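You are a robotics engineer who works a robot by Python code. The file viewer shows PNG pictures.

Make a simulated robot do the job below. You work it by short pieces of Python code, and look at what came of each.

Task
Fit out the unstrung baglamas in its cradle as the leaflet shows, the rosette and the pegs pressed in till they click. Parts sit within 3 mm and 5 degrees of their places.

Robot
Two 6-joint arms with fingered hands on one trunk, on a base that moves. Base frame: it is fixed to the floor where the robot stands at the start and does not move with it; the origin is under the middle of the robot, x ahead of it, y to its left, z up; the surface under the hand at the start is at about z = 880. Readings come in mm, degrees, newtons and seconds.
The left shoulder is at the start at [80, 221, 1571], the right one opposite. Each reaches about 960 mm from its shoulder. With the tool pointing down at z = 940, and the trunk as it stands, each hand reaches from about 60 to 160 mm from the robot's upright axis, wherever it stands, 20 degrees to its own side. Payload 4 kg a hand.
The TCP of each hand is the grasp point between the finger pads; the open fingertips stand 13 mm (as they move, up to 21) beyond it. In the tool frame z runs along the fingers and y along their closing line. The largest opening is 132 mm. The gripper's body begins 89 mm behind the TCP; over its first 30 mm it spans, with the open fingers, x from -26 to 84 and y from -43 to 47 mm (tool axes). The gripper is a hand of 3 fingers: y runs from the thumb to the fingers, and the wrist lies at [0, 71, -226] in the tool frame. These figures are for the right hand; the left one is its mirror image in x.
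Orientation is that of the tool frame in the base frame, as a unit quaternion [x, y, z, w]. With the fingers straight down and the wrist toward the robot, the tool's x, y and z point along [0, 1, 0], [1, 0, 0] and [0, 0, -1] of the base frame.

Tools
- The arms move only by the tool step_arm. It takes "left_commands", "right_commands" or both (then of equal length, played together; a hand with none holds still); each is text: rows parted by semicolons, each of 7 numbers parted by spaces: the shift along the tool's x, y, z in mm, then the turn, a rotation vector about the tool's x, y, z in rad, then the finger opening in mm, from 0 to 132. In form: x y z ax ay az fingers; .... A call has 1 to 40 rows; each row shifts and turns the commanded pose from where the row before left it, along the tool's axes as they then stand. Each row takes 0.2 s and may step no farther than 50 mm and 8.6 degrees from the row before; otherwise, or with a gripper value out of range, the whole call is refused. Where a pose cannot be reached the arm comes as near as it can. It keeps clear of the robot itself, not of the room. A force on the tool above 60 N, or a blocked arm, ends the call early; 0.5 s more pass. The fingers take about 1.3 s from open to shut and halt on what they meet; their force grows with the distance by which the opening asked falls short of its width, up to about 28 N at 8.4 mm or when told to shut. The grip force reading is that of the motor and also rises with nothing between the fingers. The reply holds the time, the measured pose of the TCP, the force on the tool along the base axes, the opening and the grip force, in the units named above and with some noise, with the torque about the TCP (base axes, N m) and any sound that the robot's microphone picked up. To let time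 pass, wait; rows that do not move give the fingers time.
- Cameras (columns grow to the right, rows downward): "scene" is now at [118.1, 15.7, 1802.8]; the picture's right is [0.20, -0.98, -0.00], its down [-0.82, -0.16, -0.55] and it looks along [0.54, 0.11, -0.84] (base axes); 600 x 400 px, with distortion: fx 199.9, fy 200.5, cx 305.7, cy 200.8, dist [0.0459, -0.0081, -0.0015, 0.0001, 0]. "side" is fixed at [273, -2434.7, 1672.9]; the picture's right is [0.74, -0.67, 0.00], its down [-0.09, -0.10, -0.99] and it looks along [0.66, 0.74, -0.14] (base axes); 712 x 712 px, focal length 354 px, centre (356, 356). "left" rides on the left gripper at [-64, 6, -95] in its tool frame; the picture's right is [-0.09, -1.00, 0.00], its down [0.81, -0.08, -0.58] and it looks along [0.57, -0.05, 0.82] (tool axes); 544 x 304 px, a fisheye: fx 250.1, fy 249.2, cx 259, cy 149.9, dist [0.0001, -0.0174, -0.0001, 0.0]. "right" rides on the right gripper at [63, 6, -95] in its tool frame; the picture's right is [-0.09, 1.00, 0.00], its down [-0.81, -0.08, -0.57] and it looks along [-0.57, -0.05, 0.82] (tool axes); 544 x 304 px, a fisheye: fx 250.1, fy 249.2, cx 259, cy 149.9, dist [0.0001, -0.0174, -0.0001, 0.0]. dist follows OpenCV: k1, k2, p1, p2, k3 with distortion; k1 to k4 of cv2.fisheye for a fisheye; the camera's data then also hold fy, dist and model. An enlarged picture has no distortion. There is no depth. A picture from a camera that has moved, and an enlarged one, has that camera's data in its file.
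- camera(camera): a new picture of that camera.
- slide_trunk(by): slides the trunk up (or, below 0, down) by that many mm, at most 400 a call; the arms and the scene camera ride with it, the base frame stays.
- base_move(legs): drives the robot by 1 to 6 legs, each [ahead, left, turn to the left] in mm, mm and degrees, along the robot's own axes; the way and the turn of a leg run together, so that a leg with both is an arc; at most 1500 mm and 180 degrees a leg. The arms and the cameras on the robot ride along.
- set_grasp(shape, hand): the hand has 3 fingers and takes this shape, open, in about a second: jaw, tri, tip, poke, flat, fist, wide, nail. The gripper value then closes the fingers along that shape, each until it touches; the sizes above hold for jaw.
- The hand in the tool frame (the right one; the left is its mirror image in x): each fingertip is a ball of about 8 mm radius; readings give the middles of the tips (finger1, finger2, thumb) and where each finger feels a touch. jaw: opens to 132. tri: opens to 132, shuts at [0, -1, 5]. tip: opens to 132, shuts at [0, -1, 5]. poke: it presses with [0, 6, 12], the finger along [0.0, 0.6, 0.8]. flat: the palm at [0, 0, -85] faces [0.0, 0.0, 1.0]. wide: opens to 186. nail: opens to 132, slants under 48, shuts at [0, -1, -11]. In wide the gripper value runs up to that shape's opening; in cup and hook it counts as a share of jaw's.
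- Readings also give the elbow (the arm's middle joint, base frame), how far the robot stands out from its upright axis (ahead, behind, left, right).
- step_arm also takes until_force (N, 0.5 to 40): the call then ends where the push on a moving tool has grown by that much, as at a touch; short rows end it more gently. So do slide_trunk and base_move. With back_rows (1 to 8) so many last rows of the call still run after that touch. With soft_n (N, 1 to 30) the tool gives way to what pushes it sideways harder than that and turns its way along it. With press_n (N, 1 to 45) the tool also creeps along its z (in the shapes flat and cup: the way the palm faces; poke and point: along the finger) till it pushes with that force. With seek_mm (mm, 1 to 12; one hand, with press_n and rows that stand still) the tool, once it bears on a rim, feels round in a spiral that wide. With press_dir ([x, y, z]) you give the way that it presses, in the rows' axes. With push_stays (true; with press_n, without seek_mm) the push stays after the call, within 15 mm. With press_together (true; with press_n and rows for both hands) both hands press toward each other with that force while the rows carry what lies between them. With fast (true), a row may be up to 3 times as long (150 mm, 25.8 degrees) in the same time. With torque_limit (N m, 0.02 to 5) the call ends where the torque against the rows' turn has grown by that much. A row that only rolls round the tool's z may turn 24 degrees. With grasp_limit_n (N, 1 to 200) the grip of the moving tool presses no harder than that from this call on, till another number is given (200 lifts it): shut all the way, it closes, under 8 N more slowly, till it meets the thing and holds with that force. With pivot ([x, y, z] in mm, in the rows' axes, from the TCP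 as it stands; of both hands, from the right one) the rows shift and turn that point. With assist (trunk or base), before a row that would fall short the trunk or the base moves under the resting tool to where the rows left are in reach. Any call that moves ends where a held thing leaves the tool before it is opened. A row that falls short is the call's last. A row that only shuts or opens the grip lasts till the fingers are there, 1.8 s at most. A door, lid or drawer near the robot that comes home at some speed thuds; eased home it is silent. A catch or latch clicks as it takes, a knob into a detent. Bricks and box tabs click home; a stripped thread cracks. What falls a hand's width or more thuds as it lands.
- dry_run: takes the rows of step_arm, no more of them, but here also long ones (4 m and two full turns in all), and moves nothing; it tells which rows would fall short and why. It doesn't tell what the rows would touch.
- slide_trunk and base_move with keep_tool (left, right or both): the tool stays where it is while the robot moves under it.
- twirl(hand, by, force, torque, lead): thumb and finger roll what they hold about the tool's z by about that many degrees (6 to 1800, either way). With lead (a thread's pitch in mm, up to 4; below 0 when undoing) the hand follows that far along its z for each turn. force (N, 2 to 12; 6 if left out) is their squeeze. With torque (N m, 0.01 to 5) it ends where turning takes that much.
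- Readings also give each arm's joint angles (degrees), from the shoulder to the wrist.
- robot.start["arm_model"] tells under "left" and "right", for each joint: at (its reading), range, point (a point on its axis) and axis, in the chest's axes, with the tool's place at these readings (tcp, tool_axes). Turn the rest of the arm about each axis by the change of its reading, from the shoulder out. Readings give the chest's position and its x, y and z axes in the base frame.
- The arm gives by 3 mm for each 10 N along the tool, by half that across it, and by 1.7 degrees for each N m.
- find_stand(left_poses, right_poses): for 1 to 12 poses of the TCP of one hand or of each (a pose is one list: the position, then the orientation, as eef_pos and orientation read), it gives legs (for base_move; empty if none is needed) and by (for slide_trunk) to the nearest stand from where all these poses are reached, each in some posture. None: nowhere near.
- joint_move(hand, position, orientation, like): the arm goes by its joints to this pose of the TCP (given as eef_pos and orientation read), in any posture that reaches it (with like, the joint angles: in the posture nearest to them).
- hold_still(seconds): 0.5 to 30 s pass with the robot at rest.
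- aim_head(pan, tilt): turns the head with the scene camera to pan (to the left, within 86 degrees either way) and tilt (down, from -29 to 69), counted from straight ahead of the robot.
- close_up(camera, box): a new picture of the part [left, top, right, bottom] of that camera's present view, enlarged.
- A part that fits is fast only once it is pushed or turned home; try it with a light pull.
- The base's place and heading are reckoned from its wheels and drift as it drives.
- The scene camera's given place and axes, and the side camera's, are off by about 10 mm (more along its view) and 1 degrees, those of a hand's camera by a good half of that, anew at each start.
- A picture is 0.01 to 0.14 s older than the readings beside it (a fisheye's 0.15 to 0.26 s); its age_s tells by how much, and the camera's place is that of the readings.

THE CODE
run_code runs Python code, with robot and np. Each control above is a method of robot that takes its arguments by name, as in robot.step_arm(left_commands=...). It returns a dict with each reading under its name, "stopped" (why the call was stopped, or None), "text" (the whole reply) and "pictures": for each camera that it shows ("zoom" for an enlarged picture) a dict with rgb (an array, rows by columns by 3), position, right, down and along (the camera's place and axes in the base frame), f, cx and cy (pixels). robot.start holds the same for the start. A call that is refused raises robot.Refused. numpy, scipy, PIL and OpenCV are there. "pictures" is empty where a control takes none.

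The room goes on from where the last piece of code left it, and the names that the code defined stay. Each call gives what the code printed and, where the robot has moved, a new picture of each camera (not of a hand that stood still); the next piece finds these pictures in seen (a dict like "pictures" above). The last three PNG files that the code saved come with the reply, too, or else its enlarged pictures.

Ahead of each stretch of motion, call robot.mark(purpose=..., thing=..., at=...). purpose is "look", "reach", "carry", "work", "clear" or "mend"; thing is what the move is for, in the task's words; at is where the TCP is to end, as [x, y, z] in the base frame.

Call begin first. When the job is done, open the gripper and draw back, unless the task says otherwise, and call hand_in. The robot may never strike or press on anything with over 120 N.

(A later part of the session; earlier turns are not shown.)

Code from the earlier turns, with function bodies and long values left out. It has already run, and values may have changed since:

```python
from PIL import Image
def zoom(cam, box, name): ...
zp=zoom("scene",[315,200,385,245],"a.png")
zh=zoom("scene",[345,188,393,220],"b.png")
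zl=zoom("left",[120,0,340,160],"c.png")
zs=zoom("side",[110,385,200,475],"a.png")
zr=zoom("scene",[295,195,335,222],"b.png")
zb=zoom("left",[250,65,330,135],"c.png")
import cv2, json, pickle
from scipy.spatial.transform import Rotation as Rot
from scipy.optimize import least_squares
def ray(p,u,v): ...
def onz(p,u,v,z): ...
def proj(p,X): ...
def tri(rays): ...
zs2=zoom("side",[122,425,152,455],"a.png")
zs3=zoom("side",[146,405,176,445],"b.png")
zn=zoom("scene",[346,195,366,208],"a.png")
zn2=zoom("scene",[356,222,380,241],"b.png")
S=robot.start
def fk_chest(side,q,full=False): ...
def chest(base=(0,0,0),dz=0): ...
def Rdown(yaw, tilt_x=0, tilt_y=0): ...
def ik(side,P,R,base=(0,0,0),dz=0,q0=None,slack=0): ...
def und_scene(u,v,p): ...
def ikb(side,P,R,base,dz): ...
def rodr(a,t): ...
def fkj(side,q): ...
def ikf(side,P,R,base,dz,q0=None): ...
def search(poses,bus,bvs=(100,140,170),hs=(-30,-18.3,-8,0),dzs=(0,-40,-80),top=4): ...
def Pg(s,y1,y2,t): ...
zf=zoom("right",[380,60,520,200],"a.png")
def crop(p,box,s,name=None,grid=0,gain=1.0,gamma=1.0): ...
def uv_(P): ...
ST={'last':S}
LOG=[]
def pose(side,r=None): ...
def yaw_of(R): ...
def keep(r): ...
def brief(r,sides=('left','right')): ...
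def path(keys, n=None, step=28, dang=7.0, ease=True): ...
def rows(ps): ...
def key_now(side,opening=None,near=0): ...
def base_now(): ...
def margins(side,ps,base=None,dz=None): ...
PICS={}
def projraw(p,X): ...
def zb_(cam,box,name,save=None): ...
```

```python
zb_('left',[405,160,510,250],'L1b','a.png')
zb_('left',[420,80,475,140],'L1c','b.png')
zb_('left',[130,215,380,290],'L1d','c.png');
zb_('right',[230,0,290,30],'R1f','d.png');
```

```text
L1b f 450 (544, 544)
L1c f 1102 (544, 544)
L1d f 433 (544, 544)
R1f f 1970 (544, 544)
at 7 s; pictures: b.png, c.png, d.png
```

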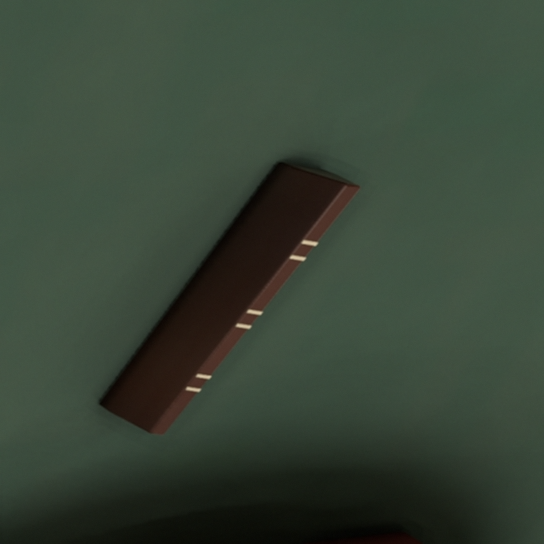

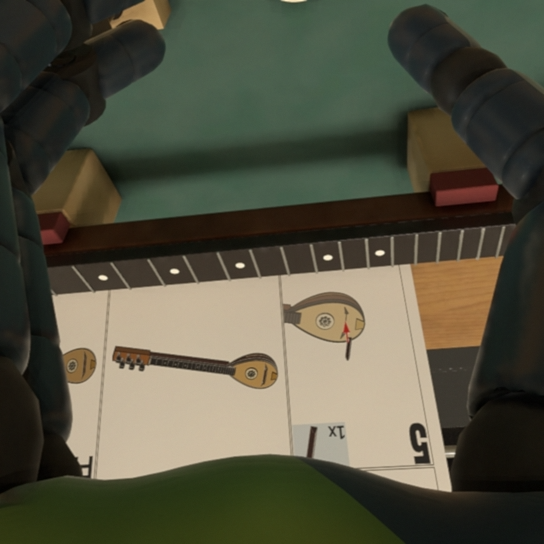

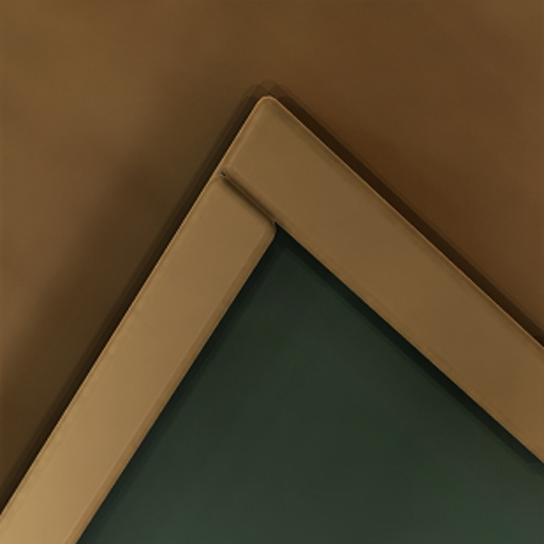

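```python
robot.mark(purpose="reach",thing="rosette: step up square to the table",at=[655,100,991])
r=keep(robot.base_move(legs=[[148,67,-18.3]],keep_tool="both"))
ST['epoch']=1
brief(r);print(r['robot x, y, heading'],r['chest position'],r['trunk travel left (down, up)'])
```

```text
t 10.5 stopped None
  left [649.  101.2 990. ] yaw -122.5 z [ 0. -0. -1.] F [0.0, -0.7, -0.3] T [0.01, 0.03, -0.01] w 62.0 g 0.0 q [-12.2, -2.7, 0.0, 102.8, -40.2, -96.5, -97.6]
  right [ 568.  -210.1  990.5] yaw 114.8 z [ 0. -0. -1.] F [-0.2, -0.8, 0.2] T [0.01, 0.03, -0.02] w 29.6 g 0.0 q [-25.4, 0.1, 0.0, 99.5, -37.9, -86.0, -109.8]
[151.4, 43.8, -18.4] [153.5, 42.6, 1570.9] [-824.0, 16.0]
at 11 s; pictures: scene, right, left, side
```

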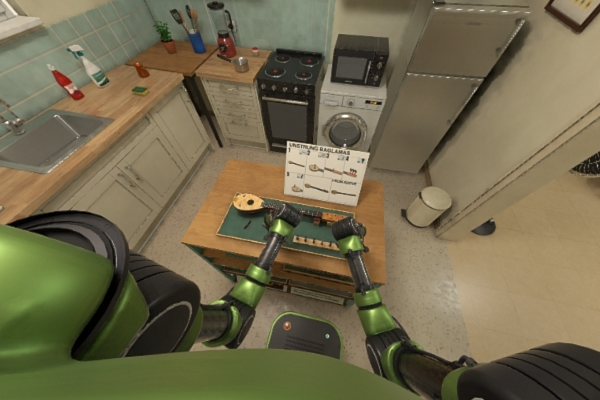

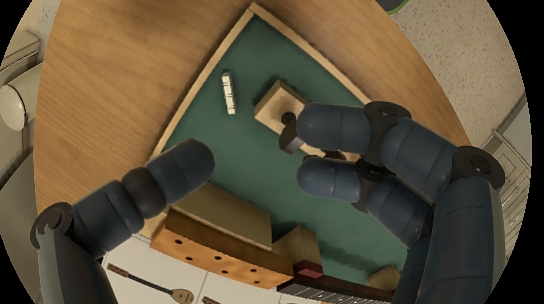

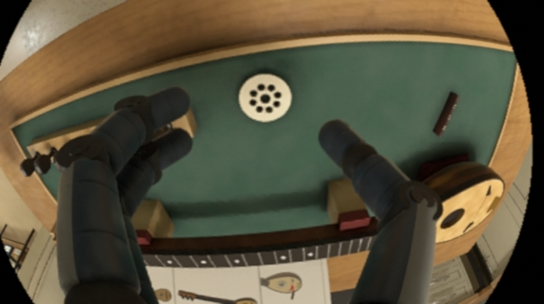

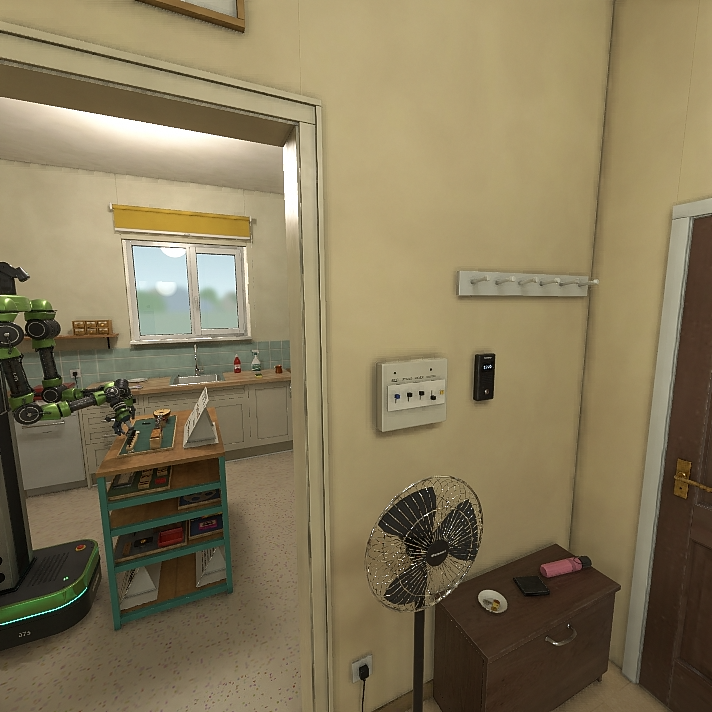

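```python
zb_('scene',[228,188,278,234],'C2a','a.png')
zb_('scene',[290,232,345,256],'C2b','b.png')
zb_('scene',[294,203,344,228],'C2c','c.png');
```

```text
C2a f 1727 (396, 600)
C2b f 2188 (396, 600)
C2c f 2404 (396, 600)
at 11 s; pictures: a.png, b.png, c.png
```

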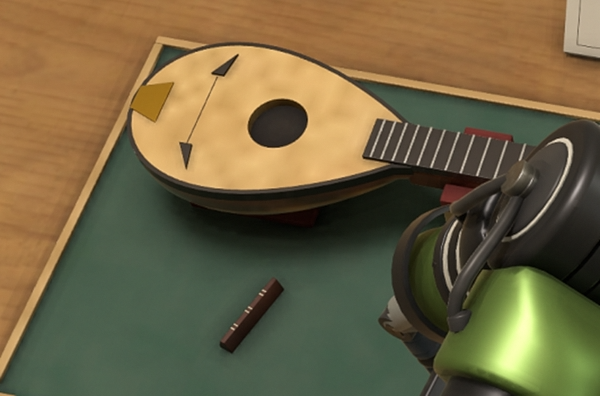

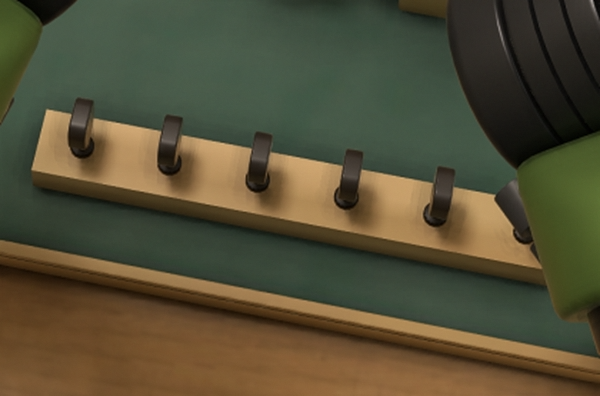

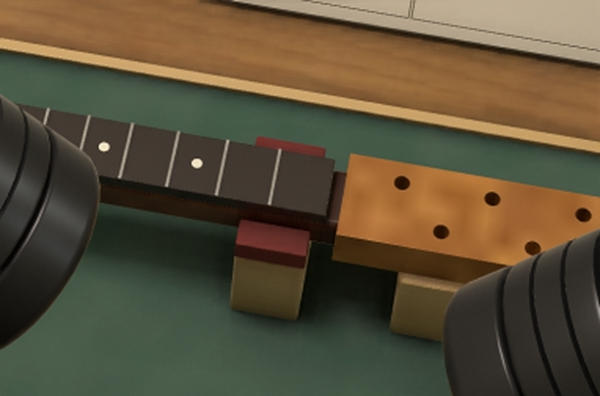

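```python
zb_('left',[225,57,305,137],'L2a','a.png')
zb_('left',[425,165,505,245],'L2b','b.png')
zb_('left',[150,60,370,190],'L2c','c.png');
```

```text
L2a f 1580 (544, 544)
L2b f 567 (544, 544)
L2c f 549 (544, 544)
at 11 s; pictures: a.png, b.png, c.png
```

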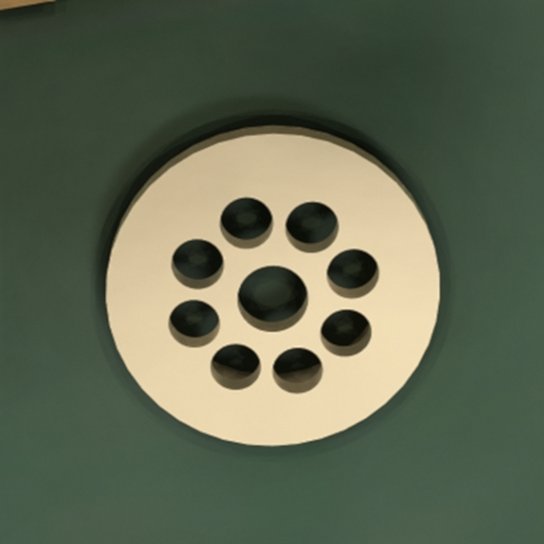

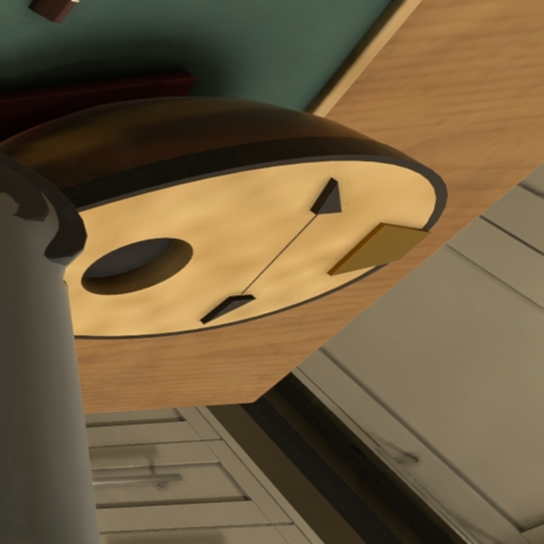

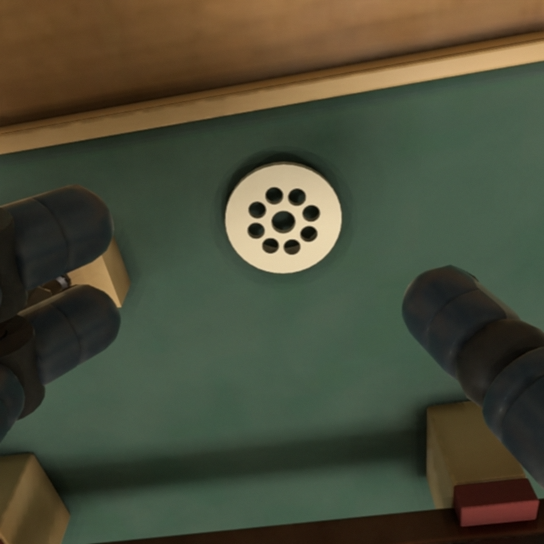

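```python
zb_('right',[205,55,305,155],'R2a','a.png')
zb_('right',[160,215,320,304],'R2b','b.png')
zb_('right',[160,80,360,220],'R2c','c.png');
```

```text
R2a f 1270 (544, 544)
R2b f 698 (544, 544)
R2c f 625 (544, 544)
at 11 s; pictures: a.png, b.png, c.png
```

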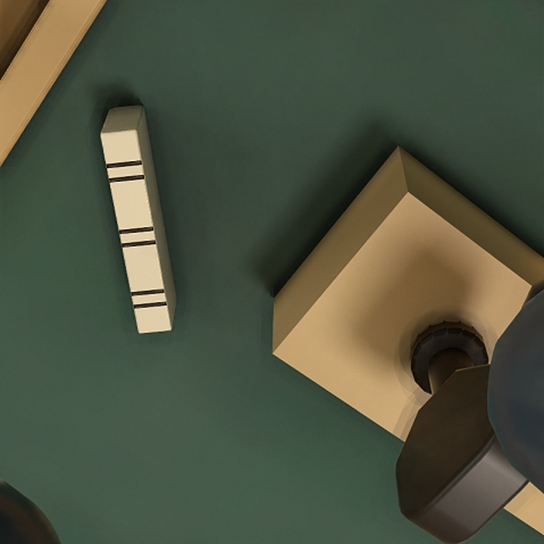

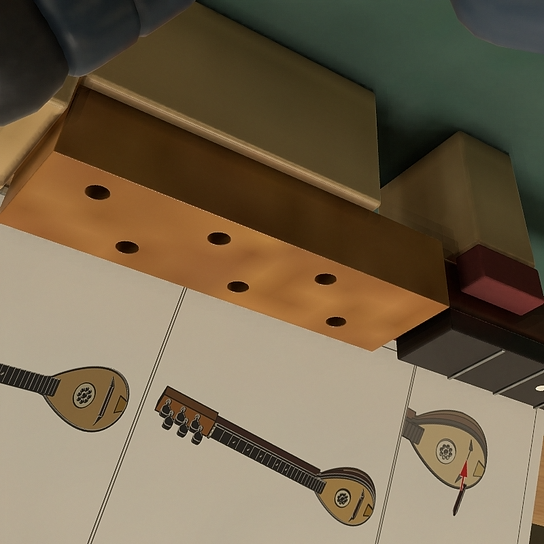

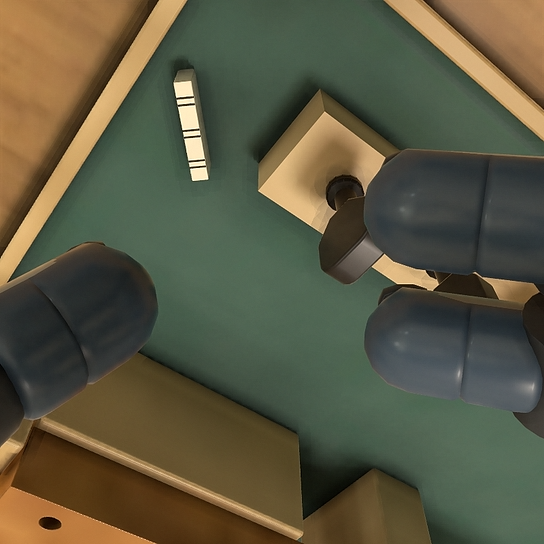

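```python
def blob(p,u,v,rad,dark=True,frac=0.5):
    im=p['rgb'].astype(float); g=im@[0.5,0.35,0.15]
    x0,y0=max(0,int(u-rad)),max(0,int(v-rad));w=g[y0:int(v+rad)+1,x0:int(u+rad)+1]
    s=4;w=cv2.resize(w,None,fx=s,fy=s,interpolation=cv2.INTER_CUBIC)
    bg=np.median(np.r_[w[0],w[-1],w[:,0],w[:,-1]]);fg=np.percentile(w,3 if dark else 98)
    if not dark: fg=w.max()
    th=bg+frac*(fg-bg);m=((w<th) if dark else (w>th)).astype(np.uint8)
    n,lab=cv2.connectedComponents(m);l=lab[int((v-y0+.5)*s),int((u-x0+.5)*s)]
    if l==0: print('blob miss',u,v);return u,v
    cs=cv2.findContours((lab==l).astype(np.uint8),cv2.RETR_EXTERNAL,cv2.CHAIN_APPROX_NONE)[0][0]
    e=cv2.fitEllipse(cs)
    return (x0+(e[0][0]+.5)/s-.5,y0+(e[0][1]+.5)/s-.5)
OBS=[]  # (pic, point, u, v, sigma_px)
def ob(pic,pt,u,v,sig=1.0): OBS.append((pic,pt,float(u),float(v),sig))
def obb(pic,pt,u,v,rad,dark=True,sig=0.5,frac=0.4):
    a,b=blob(PICS[pic],u,v,rad,dark,frac)
    if np.hypot(a-u,b-v)>rad*0.4: print('far',pic,pt,u,v,a,b)
    ob(pic,pt,a,b,sig)
HN=['F1','N1','F2','N2','F3','N3']
for n,uv in zip(HN,[(180,147),(205,200),(265,184),(292,238),(352,222),(381,277)]): obb('zh',n,*uv,14)
for n,uv in zip(HN[:5],[(402,183),(441,232),(492,199),(533,248),(583,215)]):
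    if n!='N2': obb('C2c',n,*uv,14)
for n,uv in zip(HN,[(341,329),(332,292),(254,298),(239,255),(157,263),(131,214)]): obb('R1b',n,*uv,17)
for n,uv in zip(HN,[(336,321),(326,279),(238,286),(219,238),(127,247),(97,192)]): obb('R2b',n,*uv,19)
obb('zf','N3',355,71,34,sig=1.0)
for n,uv in zip(['F1','F2','F3'],[(312,439),(303,471),(294,505)]): ob('zs3',n,*uv,1.5)
# head corners: front(near nut)/end x far/near
ob('zn','hFF',294.5,121.5);ob('zn','hFN',249,209);ob('zh','hEN',414,313,1.5);ob('zh','hEF',443,243,1.5)
ob('C2c','hFF',350,154);ob('C2c','hFN',335.5,231);ob('zf','hEN',277,161,1.5);ob('zf','hEF',382,204,1.5)
ob('R2b','hFN',450,307);ob('R2b','hFF',373,350.5);ob('R2b','hEN',54,151);ob('R1b','hFN',442,317);ob('R1b','hFF',372,355.5);ob('R1b','hEN',93,177);ob('R1b','hEF',40,239)
ob('zn','fbF',271.5,123.5);ob('zn','fbN',240.5,185);ob('C2c','fbF',334,159);ob('C2c','fbN',327,214.5,1.5);ob('R2b','fbF',397,359,1.5);ob('R1b','fbF',393,362,1.5)
ob('zs3','fbF',330,407,1.5);ob('zs3','fbN',247,418,1.5);ob('zs3','hFF',348,416,1.5)
obb('zn','dot1',97,82,13,False);obb('C2c','dot1',197,163,11,False);obb('C2c','dot2',104,147,11,False);obb('R1b','dot1',521,389,9,False)
for n,uv in zip(['dot1','dot2','dot3','dot4','dot5'],[(103,278),(175,271),(240,265),(328,257),(380,253)]): obb('L1d',n,*uv,8,False)
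for n,uv in zip(['dot1','dot2','dot3','dot4','dot5'],[(301,366),(311,336),(319,310),(328,276),(333,258)]): ob('zs3',n,*uv,1.2)
# rosette
obb('zr','ros',233,213,14);obb('L1a','ros',273,296,40,frac=0.25);obb('L2a','ros',273,298,40,frac=0.25)
# nut top corners, rack corners
for n,a,b_,c in [('nA',(304.5,200.5),(179,339.5),(171.5,331)),('nB',(319.5,197),(149,341.5),(138,333)),('nC',(359.5,284),(117.5,157.5),(100.5,132)),('nD',(344,287.5),(151,154.5),(137,129))]:
    ob('zn2',n,*a);ob('R1a',n,*b_);ob('R2a',n,*c)
ob('zn2','rkRF',266,198);ob('zn2','rkRN',231,274);ob('R1a','rkRF',272,359);ob('R1a','rkRN',397,212);ob('R2a','rkRF',273,353);ob('R2a','rkRN',408,191.5)
ob('R1a','rkRNb',387,173);ob('R2a','rkRNb',399,146);ob('zn2','rkRNb',217,297,1.5)
ob('zp','rkLF',71,100);ob('zp','rkLN',48,136);ob('C2b','rkLF',46,109);ob('C2b','rkLN',32,169);ob('zr','rkLF',421,237);ob('zr','rkLN',383,300);ob('L2c','rkLF',120,308,1.5)
ob('zs2','rkRN',178,497,1.5);ob('zs2','rkRF',279,484,1.5);ob('zs2','rkLF',372,263,1.5)
# bridge marks
for n,a,b_ in zip(['b1','b2','b3','b4','b5','b6'],[(161.5,247),(173,261),(215,310),(226.5,323.5),(268.5,373),(279.5,386)],[(193,390),(203.5,376.5),(243.5,326),(254.5,312.5),(297.5,258.5),(309.5,243.5)]):
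    ob('zb',n,*a,0.8);ob('L1c',n,*b_,0.8)
ob('C2a','b1',264,290);ob('C2a','b6',233,329);ob('C1a','b1',271,344);ob('C1a','b6',225,373)
# soundboard
ob('zl','aF',115,327);ob('zl','aN',238,415);ob('C1a','aF',310,78);ob('C1a','aN',224,184);ob('C2a','aF',238,53);ob('C2a','aN',186,170);ob('L2b','aN',334,178);ob('L2b','aF',202,323)
ob('zs3','aN',261,138,2);ob('zs3','aF',483,114,2)
def ell_hole(pic,u,v,rad):
    a,b=blob(PICS[pic],u,v,rad,True,0.25);print(pic,a,b);return a,b
for pic,u,v,rad in [('zl',186,300,45),('C1a',333,159,42),('C2a',278,123,38),('zs3',366,155,50)]: ob(pic,'sh',*ell_hole(pic,u,v,rad),1.0)
ob('L2b','sh',136,266,3)
for k,(pic,name) in enumerate([('zl','a.png'),('C2a','b.png'),('R2b','c.png')]):
    im=PICS[pic]['rgb'].copy();im=cv2.resize(im,None,fx=2,fy=2,interpolation=cv2.INTER_CUBIC)
    for o in OBS:
        if o[0]==pic: cv2.drawMarker(im,(int(round(o[2]*2+.5)),int(round(o[3]*2+.5))),(0,255,255),0,9,1)
    Image.fromarray(im).save(name)
```

```text
zl 185.55077362060547 300.1465492248535
C1a 332.48012924194336 159.67687225341797
C2a 277.3311576843262 122.83132553100586
zs3 364.99329376220703 154.8806915283203
at 11 s; pictures: a.png, b.png, c.png
```

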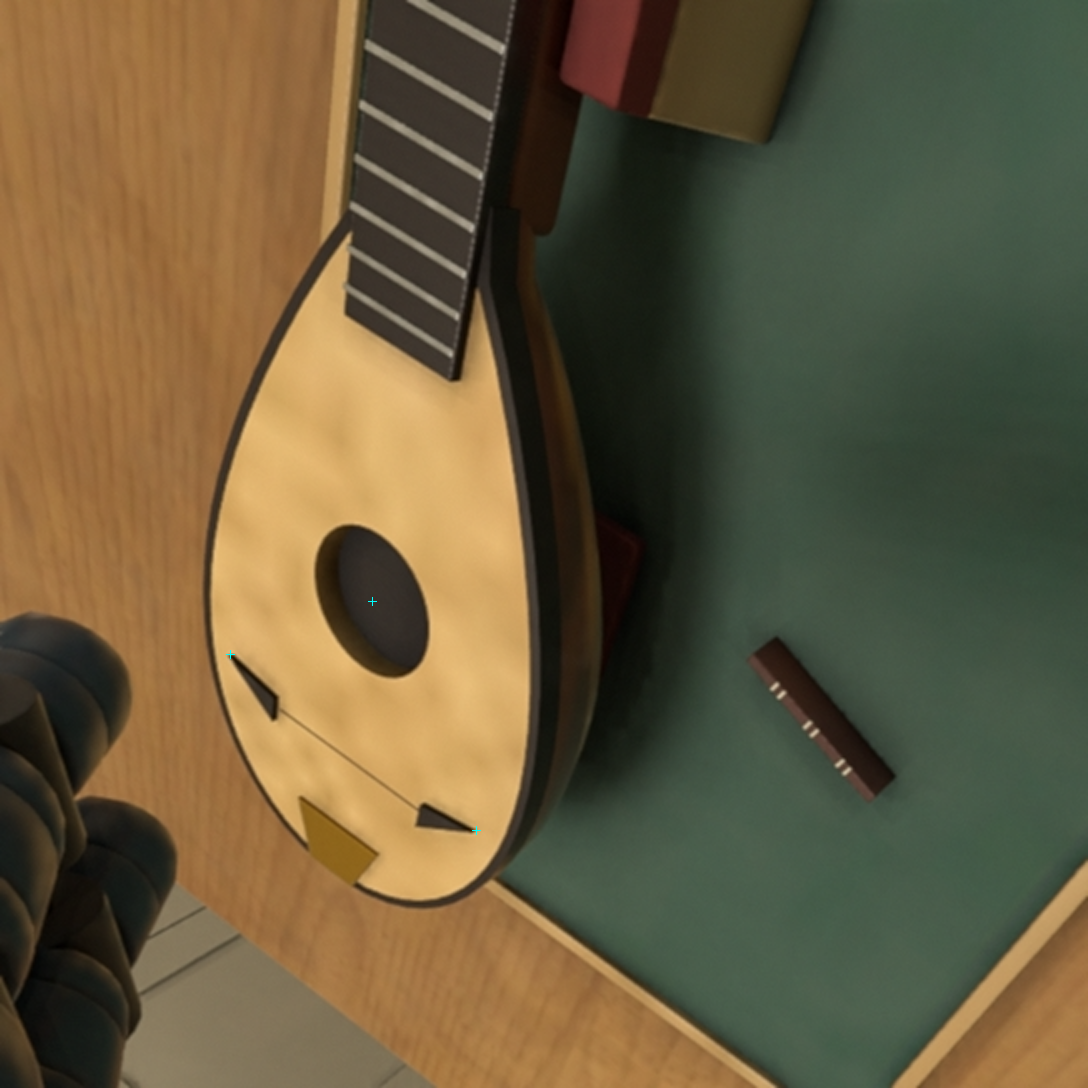

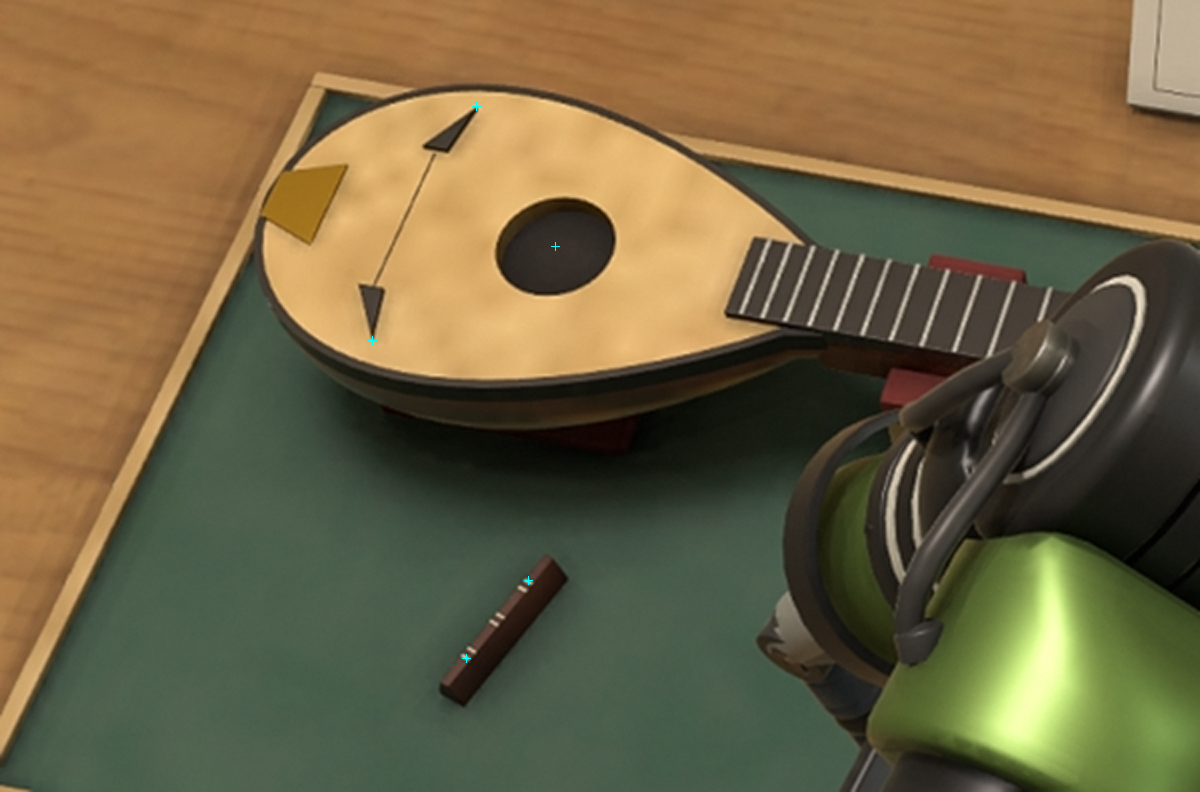

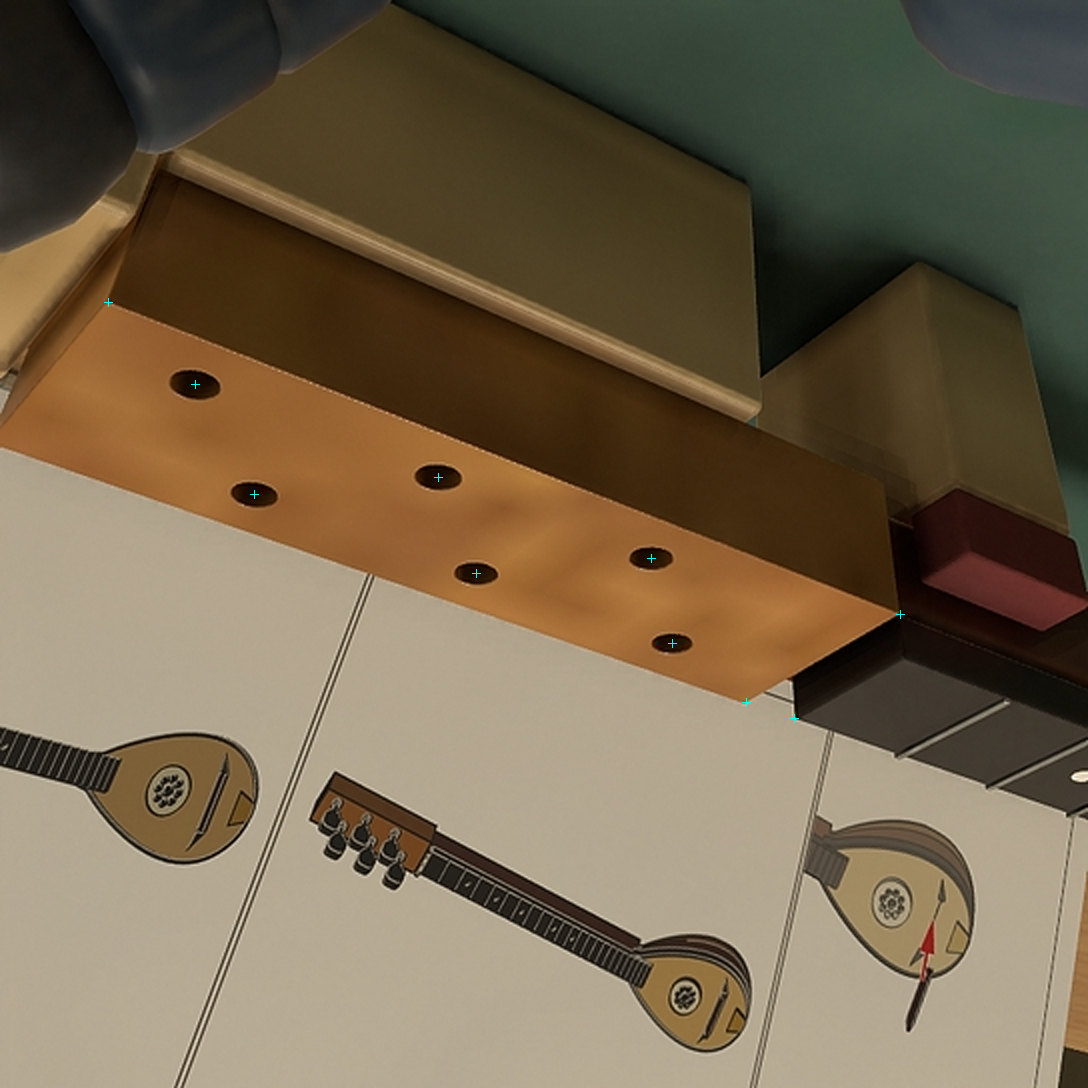

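```python
TIPS=[] # (pic, side, finger idx, [uv...])
TIPS+= [('L2c','left',0,[(113,226),(104,201),(106,250)]),('L2c','left',1,[(121,316),(112,297),(112,342)]),('L2c','left',2,[(402,311),(409,285),(424,272),(410,333)])]
TIPS+= [('R2c','right',0,[(364,210),(372,182),(372,238)]),('R2c','right',1,[(364,343),(371,319),(375,372)]),('R2c','right',2,[(158,305),(150,276),(150,333),(130,256)])]
CAMS=['scene','side','left','right']
PRI={'scene':(10,1.0),'side':(12,1.0),'left':(4,0.6),'right':(4,0.6)}
CAL={c:np.zeros(6) for c in CAMS}; EP=np.zeros(3); PTS={}; SHOT={}; RB=[8.0]
ZPRI={}   # point -> (z, sigma)
FLAT=[(HN+['hFF','hFN','hEN','hEF'],0.3),(['nA','nB','nC','nD'],0.1),(['rkRF','rkRN','rkLF','rkLN'],0.1),(['b1','b2','b3','b4','b5','b6'],0.1),(['aF','aN'],0.3),(['dot1','dot2','dot3','dot4','dot5'],0.5)]
def Rnom(p): 
    M=np.array([p['right'],p['down'],p['along']],float).T
    u_,_,vt=np.linalg.svd(M);return u_@vt
def shot_key(p): return (p['cam'],p['state']['time_s'] if p['cam']!='side' else 0)
def campose(p,cal=None,ep=None,sh=None):
    cal=CAL[p['cam']] if cal is None else cal; ep=EP if ep is None else ep
    if sh is None: sh=SHOT.get(shot_key(p),np.zeros(6))
    if '_R' not in p: p['_R']=Rnom(p)
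    R=p['_R'];x=cal+sh
    P=np.array(p['position'],float)+R@x[:3];R=R@Rot.from_rotvec(np.radians(x[3:])).as_matrix()
    if p['epoch']==0 and p['cam']!='side':
        Q=rodr([0,0,1],np.radians(ep[2]));c=np.array([150,40,0.]);P=Q@(P-c)+c+[ep[0],ep[1],0];R=Q@R
    return P,R
def C(p):
    p=PICS[p] if isinstance(p,str) else p
    P,R=campose(p);q=dict(p);q.update(position=P,right=R[:,0],down=R[:,1],along=R[:,2]);return q
def BA(verbose=True):
    global EP
    names=sorted({o[1] for o in OBS})
    for n in names:
        if n not in PTS:
            PTS[n]=tri([ray(C(o[0]),o[2],o[3]) for o in OBS if o[1]==n])[0] if len({shot_key(PICS[o[0]]) for o in OBS if o[1]==n})>1 else [onz(C(o[0]),o[2],o[3],920) for o in OBS if o[1]==n][0]
    pics=sorted({o[0] for o in OBS}|{t[0] for t in TIPS});shots=sorted({shot_key(PICS[p]) for p in pics if PICS[p]['cam']!='side'})
    x0=np.r_[np.concatenate([CAL[c] for c in CAMS]),EP,RB[0],np.concatenate([SHOT.get(s,np.zeros(6)) for s in shots]),np.concatenate([PTS[n] for n in names])]
    ni={n:i for i,n in enumerate(names)};si={s:i for i,s in enumerate(shots)};o0=28+6*len(shots)
    G={p:(np.array([ni[o[1]] for o in OBS if o[0]==p],int),np.array([o[2:5] for o in OBS if o[0]==p]).reshape(-1,3)) for p in pics}
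    def f(x,det=False):
        X=x[o0:].reshape(-1,3);sh=x[28:o0].reshape(-1,6);res=[];D={}
        for pn in pics:
            p=PICS[pn];ci=CAMS.index(p['cam']);k=shot_key(p)
            s=sh[si[k]] if k in si else np.zeros(6)
            P,R=campose(p,x[6*ci:6*ci+6],x[24:27],s)
            idx,m=G[pn]
            if len(idx):
                Y=(X[idx]-P)@R;e=(Y[:,:2]/Y[:,2:]*p['f']+[p['cx']-.5,p['cy']-.5]-m[:,:2]);res.append((e/m[:,2:]).ravel());D[pn]=e
            for t in TIPS:
                if t[0]!=pn: continue
                P,R=campose(p,x[6*ci:6*ci+6],np.zeros(3),s)
                Pt,Rt=pose(t[1],p['state']);c=Pt+Rt@np.array(p['state'][t[1]+'_fingertips'][t[2]])
                uv=np.array(t[3],float);d=np.c_[(uv-[p['cx']-.5,p['cy']-.5])/p['f'],np.ones(len(uv))]@R.T;d/=np.linalg.norm(d,axis=1)[:,None]
                e=np.linalg.norm(np.cross(c-P,d),axis=1)-x[27];res.append(e/0.6);D[(pn,t[2])]=e
        for i,c in enumerate(CAMS): res.append(x[6*i:6*i+6]/np.repeat(PRI[c],3))
        res.append(x[24:27]/[5,5,0.5]);res.append([(x[27]-8)/0.3])
        res.append((sh/[.3,.3,.3,.08,.08,.08]).ravel())
        for g,sg in FLAT:
            z=X[[ni[n] for n in g if n in ni],2]
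            if len(z): res.append((z-z.mean())/sg)
        for n,(z,sg) in ZPRI.items(): res.append([(X[ni[n],2]-z)/sg])
        res.append((X[:,2]-920)/200)
        return D if det else np.concatenate(res)
    s=least_squares(f,x0,loss='soft_l1',f_scale=2.0,max_nfev=25,x_scale='jac');x=s.x
    for i,c in enumerate(CAMS): CAL[c]=x[6*i:6*i+6]
    EP=x[24:27];RB[0]=x[27]
    for k,i in si.items(): SHOT[k]=x[28+6*i:34+6*i]
    for n,i in ni.items(): PTS[n]=x[o0+3*i:o0+3*i+3]
    sd=np.sqrt(np.diag(np.linalg.pinv(s.jac.T@s.jac)))
    print('cost',round(s.cost,1),'n',len(s.fun),'EP',EP,'Rb',round(RB[0],2))
    for i,c in enumerate(CAMS): print(c,CAL[c],'+-',sd[6*i:6*i+6])
    D=f(x,True)
    for pn in pics:
        if pn in D:
            for o,e in zip([o for o in OBS if o[0]==pn],D[pn]):
                if np.abs(e).max()>3*o[4]: print('  outlier',pn,o[1],e)
    if verbose:
        print({k:v.round(1).tolist() for k,v in D.items() if isinstance(k,tuple)})
        for n in names: print(n,PTS[n],'uv',uv_(PTS[n])[:2],'+-',sd[o0+3*ni[n]:o0+3*ni[n]+3])
import time;t0=time.time();BA();print(time.time()-t0)
```

```text
cost 3132.6 n 427 EP [-0.24 -0.11 -0.02] Rb 8.54
scene [  0.3   -4.37 -19.64   0.24   0.01  -0.39] +- [6.37 6.82 4.19 0.38 0.34 0.25]
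side [-2.77 -1.89 -3.7   0.04 -0.04  0.08] +- [10.43  9.2  10.3   0.31  0.21  0.52]
left [ 0.16  0.11  2.65 -0.03 -0.02  0.34] +- [0.93 1.15 1.73 0.28 0.28 0.26]
right [ 0.25 -0.15  4.29  0.2   0.04 -1.06] +- [1.09 0.98 2.14 0.39 0.44 0.42]
  outlier C2a b6 [-5.61 -0.65]
  outlier C2c F1 [ 0.01 -2.29]
  outlier C2c N1 [5.17 8.17]
  outlier C2c F2 [ -1.32 -10.23]
  outlier C2c F3 [ -0.07 -17.58]
  outlier C2c hFN [6.65 8.74]
  outlier C2c dot1 [-1.25  3.15]
  outlier L1c b1 [-21.79  -1.  ]
  outlier L1c b6 [-21.94  -0.72]
  outlier L1d dot1 [-2.19  1.1 ]
  outlier L2c rkLF [15.56 -2.89]
  outlier R1a nA [-1.84 -6.36]
  outlier R1a nB [-1.15 -9.43]
  outlier R1a nC [-4.15  8.79]
  outlier R1a rkRN [0.87 3.96]
  outlier R1b N1 [8.83 2.01]
  outlier R1b N2 [14.47  0.54]
  outlier R1b F3 [-0.35 -1.83]
  outlier R1b hFN [1.87 4.32]
  outlier R1b hEF [ 4.51 -1.55]
  outlier R1b fbF [ -6.97 -15.58]
  outlier R1b dot1 [-14.12 -14.61]
  outlier R2a nA [ -0.1  -10.03]
  outlier R2a nB [  1.21 -13.24]
  outlier R2a nC [-1.82  6.55]
  outlier R2a rkRN [0.08 4.79]
  outlier R2b F1 [-0.23 -1.55]
  outlier R2b N1 [9.12 1.09]
  outlier R2b N2 [15.75  0.54]
  outlier R2b F3 [ 0.16 -1.89]
  outlier R2b hFN [1.17 3.04]
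  outlier R2b fbF [ -9.32 -20.53]
  outlier zb b1 [ 22.37 -17.71]
  outlier zb b3 [-0.99  3.22]
  outlier zb b4 [-1.07  2.69]
  outlier zb b5 [-1.17  2.54]
  outlier zb b6 [ 19.26 -14.34]
  outlier zf hEN [-4.93  5.  ]
  outlier zh F1 [-0.33 -7.97]
  outlier zh N1 [2.06 1.05]
  outlier zh F2 [  0.41 -15.07]
  outlier zh N2 [3.32 6.19]
  outlier zh F3 [  3.66 -20.87]
  outlier zh N3 [15.13  5.42]
  outlier zh hEN [12.03  0.68]
  outlier zh hEF [7.91 6.77]
  outlier zl aF [ 9.18 -2.93]
  outlier zl aN [10.31 -2.33]
  outlier zl sh [12.   -0.86]
  outlier zn hFF [-0.59 -5.37]
  outlier zn hFN [4.89 0.13]
  outlier zn fbF [-1.67 -4.62]
  outlier zn dot1 [-3.72 -0.64]
  outlier zn2 nA [-42.24  -4.07]
  outlier zn2 nB [-40.12  -3.15]
  outlier zn2 nC [-24.91  13.19]
  outlier zn2 nD [-30.73  19.54]
  outlier zn2 rkRF [-13.02  -4.16]
  outlier zn2 rkRN [-14.87   7.78]
  outlier zn2 rkRNb [-32.4   17.85]
  outlier zr ros [3.37 9.42]
  outlier zs2 rkRN [-2.95 29.92]
  outlier zs2 rkRF [11.19 27.71]
  outlier zs2 rkLF [18.29 25.52]
  outlier zs3 F1 [-26.07 -24.72]
  outlier zs3 F2 [-13.45 -24.34]
  outlier zs3 F3 [ -0.75 -23.23]
  outlier zs3 fbF [-15.17  -7.35]
  outlier zs3 fbN [-0.03 10.26]
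  outlier zs3 hFF [-33.53 -24.78]
  outlier zs3 dot1 [-13.09  -3.79]
  outlier zs3 dot3 [5.69 3.27]
  outlier zs3 dot4 [4.78 2.  ]
  outlier zs3 dot5 [4.13 0.54]
{('L2c', 0): [0.6, 1.8, -1.0], ('L2c', 1): [0.8, 2.3, -2.4], ('L2c', 2): [1.9, 3.1, 3.3, 0.4], ('R2c', 0): [-1.4, 0.7, -3.8], ('R2c', 1): [-2.2, -0.6, -3.8], ('R2c', 2): [-0.1, 0.9, -1.0, 1.7]}
F1 [ 739.88 -145.27  965.95] uv [ 94.46 747.76] +- [1.58 1.18 1.99]
F2 [ 732.79 -181.29  964.77] uv [ 58.05 752.34] +- [1.52 1.23 1.89]
F3 [ 725.39 -218.5   963.33] uv [ 20.41 757.01] +- [1.43 1.24 1.79]
N1 [ 708.29 -157.38  970.15] uv [ 73.05 721.58] +- [1.87 1.34 1.95]
N2 [ 692.32 -192.5   973.37] uv [ 34.71 717.45] +- [4.6  1.79 2.88]
N3 [ 680.4  -231.34  976.17] uv [ -5.89 718.34] +- [2.76 0.96 2.3 ]
aF [910.8  262.6  957.71] uv [535.2  781.89] +- [2.18 2.01 2.33]
aN [828.9  288.87 957.95] uv [534.41 695.92] +- [1.92 1.96 2.32]
b1 [782.5  257.82 889.49] uv [490.38 661.64] +- [2.57 1.96 4.29]
b2 [784.89 265.4  886.82] uv [498.32 661.52] +- [2.7  2.01 4.17]
b3 [776.06 272.14 886.67] uv [501.94 651.02] +- [2.58 2.08 4.15]
b4 [773.58 273.76 886.86] uv [502.7  648.17] +- [2.53 2.08 4.13]
b5 [764.67 280.37 886.87] uv [506.17 637.63] +- [2.41 2.14 4.11]
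b6 [758.77 277.03 888.69] uv [501.16 633.09] +- [2.25 2.17 4.27]
dot1 [759.05 -62.29 960.48] uv [179.22 739.9 ] +- [1.47 1.07 1.89]
dot2 [774.37 -26.   957.86] uv [218.48 743.04] +- [1.25 1.01 1.79]
dot3 [787.41   6.22 956.66] uv [253.15 745.3 ] +- [1.55 1.14 1.89]
dot4 [800.87  51.25 957.26] uv [300.11 743.94] +- [1.45 0.95 1.86]
dot5 [808.52  77.02 957.56] uv [326.97 743.1 ] +- [1.43 0.92 1.85]
fbF [ 755.08 -119.75  961.39] uv [123.46 754.17] +- [1.96 1.18 2.72]
fbN [ 733.22 -113.48  953.81] uv [122.53 731.46] +- [1.26 1.1  1.98]
hEF [ 699.54 -252.64  977.61] uv [-20.1  743.19] +- [3.18 1.28 2.71]
hEN [ 668.79 -243.54  975.46] uv [-21.12 711.16] +- [2.43 0.97 2.26]
hFF [ 753.78 -126.44  966.71] uv [116.69 755.04] +- [1.77 1.2  2.13]
hFN [ 713.36 -115.98  969.23] uv [113.93 713.4 ] +- [1.73 1.25 2.03]
nA [ 629.03 -213.8   841.12] uv [ -5.39 664.08] +- [ 8.38  1.73 17.4 ]
nB [ 632.6  -219.98  838.29] uv [-10.12 669.41] +- [ 8.4   1.52 17.4 ]
nC [ 597.89 -238.2   840.69] uv [-38.31 642.19] +- [ 6.48  1.49 17.37]
nD [ 593.99 -232.01  838.74] uv [-33.66 636.54] +- [ 6.04  1.3  17.35]
rkLF [676.75  26.53 890.16] uv [237.67 633.9 ] +- [1.91 1.03 3.43]
rkLN [649.07  36.15 889.72] uv [238.11 604.61] +- [1.85 1.04 3.44]
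rkRF [ 603.55 -199.6   890.14] uv [  0.1  635.44] +- [1.89 0.94 3.43]
rkRN [ 571.01 -189.49  890.62] uv [ -0.53 601.39] +- [1.56 0.97 3.44]
rkRNb [ 574.2  -187.52  856.81] uv [  2.34 603.8 ] +- [ 4.48  3.05 15.25]
ros [675.62  95.35 880.4 ] uv [302.63 611.23] +- [2.69 1.25 6.88]
sh [857.96 237.85 955.53] uv [495.12 739.52] +- [1.92 1.75 2.3 ]
16.75649333000183
at 11 s; pictures: none, as the robot has not moved
```

```python
class Sol: pass
def gn(f,x0,iters=12,**kw):
    x=np.array(x0,float);lam=1e-6
    for it in range(iters):
        r=f(x);J=np.empty((len(r),len(x)))
        for j in range(len(x)):
            y=x.copy();y[j]+=1e-3;J[:,j]=(f(y)-r)/1e-3
        w=np.ones(len(r)) if (it<3 and np.abs(r).max()>60) else 1/np.sqrt(np.sqrt(1+(r/2.0)**2))
        Jw=J*w[:,None];H=Jw.T@Jw
        d=-np.linalg.solve(H+lam*np.diag(np.diag(H))*1e-3,Jw.T@(r*w));x+=d
        if np.abs(d).max()<0.02 and it>1:break
    s=Sol();s.x=x;s.fun=f(x);s.jac=Jw;s.cost=0.5*np.sum((s.fun*w)**2);return s
import inspect,types
_ls=least_squares
def BA2(verbose=True):
    g=globals();g['least_squares']=lambda f,x0,**kw: gn(f,x0)
    try: BA(verbose)
    finally: g['least_squares']=_ls
CAL={c:np.zeros(6) for c in CAMS}; EP=np.zeros(3); SHOT={}
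for n in PTS:
    o=[o for o in OBS if o[1]==n and PICS[o[0]]['cam']=='scene']
    if o: PTS[n]=onz(C(o[0][0]),o[0][2],o[0][3],950 if PTS[n][2]>930 else 895)
t0=time.time();BA2();print(time.time()-t0)
```

```text
cost 45.3 n 427 EP [-0.1  -0.64 -0.14] Rb 8.53
scene [ -5.11  -6.07 -30.2    0.75   0.25  -0.89] +- [3.39 4.99 1.44 0.27 0.18 0.1 ]
side [ -9.68  -9.02 -17.3   -0.17   0.34   0.49] +- [6.69 4.98 4.77 0.15 0.11 0.26]
left [ 2.19  1.49  1.17 -0.71  0.03  0.1 ] +- [0.51 0.63 0.89 0.17 0.13 0.11]
right [ 0.04  1.96 15.74 -0.1   0.3   0.09] +- [0.43 0.54 0.8  0.14 0.16 0.11]
{('L2c', 0): [0.5, -0.0, 0.8], ('L2c', 1): [-0.1, -0.4, -0.3], ('L2c', 2): [0.3, -0.2, -0.5, 1.0], ('R2c', 0): [-0.1, -0.4, -0.1], ('R2c', 1): [0.4, 0.3, -0.1], ('R2c', 2): [0.3, 0.3, 0.1, 0.2]}
F1 [ 747.48 -147.46  961.6 ] uv [ 94.77 755.66] +- [0.55 0.39 0.99]
F2 [ 735.88 -183.7   961.65] uv [ 56.73 756.03] +- [0.54 0.39 0.99]
F3 [ 724.35 -219.85  961.65] uv [ 18.81 756.45] +- [0.55 0.4  0.99]
N1 [ 722.7  -159.51  961.59] uv [ 75.55 735.93] +- [0.52 0.37 0.96]
N2 [ 711.22 -195.73  961.57] uv [ 37.58 736.41] +- [0.55 0.37 0.97]
N3 [ 699.5  -231.89  961.69] uv [ -0.42 736.64] +- [0.55 0.37 0.97]
aF [914.54 264.73 962.41] uv [538.4  784.77] +- [1.18 0.92 1.17]
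aN [831.63 290.21 962.26] uv [536.54 698.09] +- [0.99 0.87 1.15]
b1 [780.48 256.53 900.73] uv [488.52 660.13] +- [1.06 0.83 1.57]
b2 [778.15 258.29 900.71] uv [489.46 657.36] +- [1.04 0.84 1.57]
b3 [769.63 264.43 900.7 ] uv [492.61 647.35] +- [1.   0.86 1.57]
b4 [767.35 266.07 900.71] uv [493.45 644.66] +- [0.99 0.86 1.57]
b5 [758.81 272.24 900.71] uv [496.62 634.63] +- [0.95 0.88 1.57]
b6 [756.55 273.89 900.7 ] uv [497.48 631.96] +- [0.95 0.88 1.57]
dot1 [764.18 -62.83 964.68] uv [180.33 744.94] +- [0.58 0.38 1.  ]
dot2 [776.46 -25.   964.46] uv [220.08 744.71] +- [0.58 0.41 1.  ]
dot3 [787.43   8.65 964.32] uv [255.46 744.56] +- [0.66 0.5  1.01]
dot4 [801.25  52.69 964.43] uv [301.6  743.85] +- [0.7  0.47 1.01]
dot5 [809.25  77.99 964.4 ] uv [328.12 743.49] +- [0.73 0.46 1.02]
fbF [ 760.13 -120.65  964.21] uv [124.19 759.25] +- [0.63 0.43 1.04]
fbN [ 733.81 -112.65  963.91] uv [123.51 731.76] +- [0.62 0.46 1.07]
hEF [ 722.77 -257.05  961.65] uv [-16.99 766.62] +- [0.74 0.48 1.03]
hEN [ 685.23 -244.94  961.62] uv [-17.29 727.2 ] +- [0.63 0.38 0.99]
hFF [ 763.94 -128.19  961.53] uv [118.23 765.23] +- [0.61 0.43 1.01]
hFN [ 726.5  -115.97  961.68] uv [118.07 725.86] +- [0.58 0.41 0.98]
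nA [ 604.84 -215.    901.63] uv [-14.11 641.51] +- [0.54 0.35 1.15]
nB [ 606.84 -219.55  901.63] uv [-17.81 644.83] +- [0.55 0.35 1.15]
nC [ 579.49 -232.36  901.63] uv [-38.55 622.89] +- [0.47 0.34 1.15]
nD [ 577.42 -227.81  901.63] uv [-34.88 619.51] +- [0.46 0.34 1.15]
rkLF [672.33  27.44 909.17] uv [237.15 629.42] +- [0.51 0.4  0.93]
rkLN [643.55  36.7  909.17] uv [236.9  599.21] +- [0.57 0.44 0.93]
rkRF [ 599.45 -200.92  909.18] uv [ -2.45 631.96] +- [0.43 0.34 0.93]
rkRN [ 570.93 -191.79  909.18] uv [ -2.74 602.04] +- [0.39 0.33 0.93]
rkRNb [ 570.91 -191.74  891.67] uv [ -2.69 602.  ] +- [0.48 0.4  1.37]
ros [672.57  97.39 901.1 ] uv [303.61 607.69] +- [0.61 0.32 1.46]
sh [860.55 238.59 961.21] uv [496.64 741.74] +- [0.99 0.8  1.17]
4.240230560302734
at 11 s; pictures: none, as the robot has not moved
```

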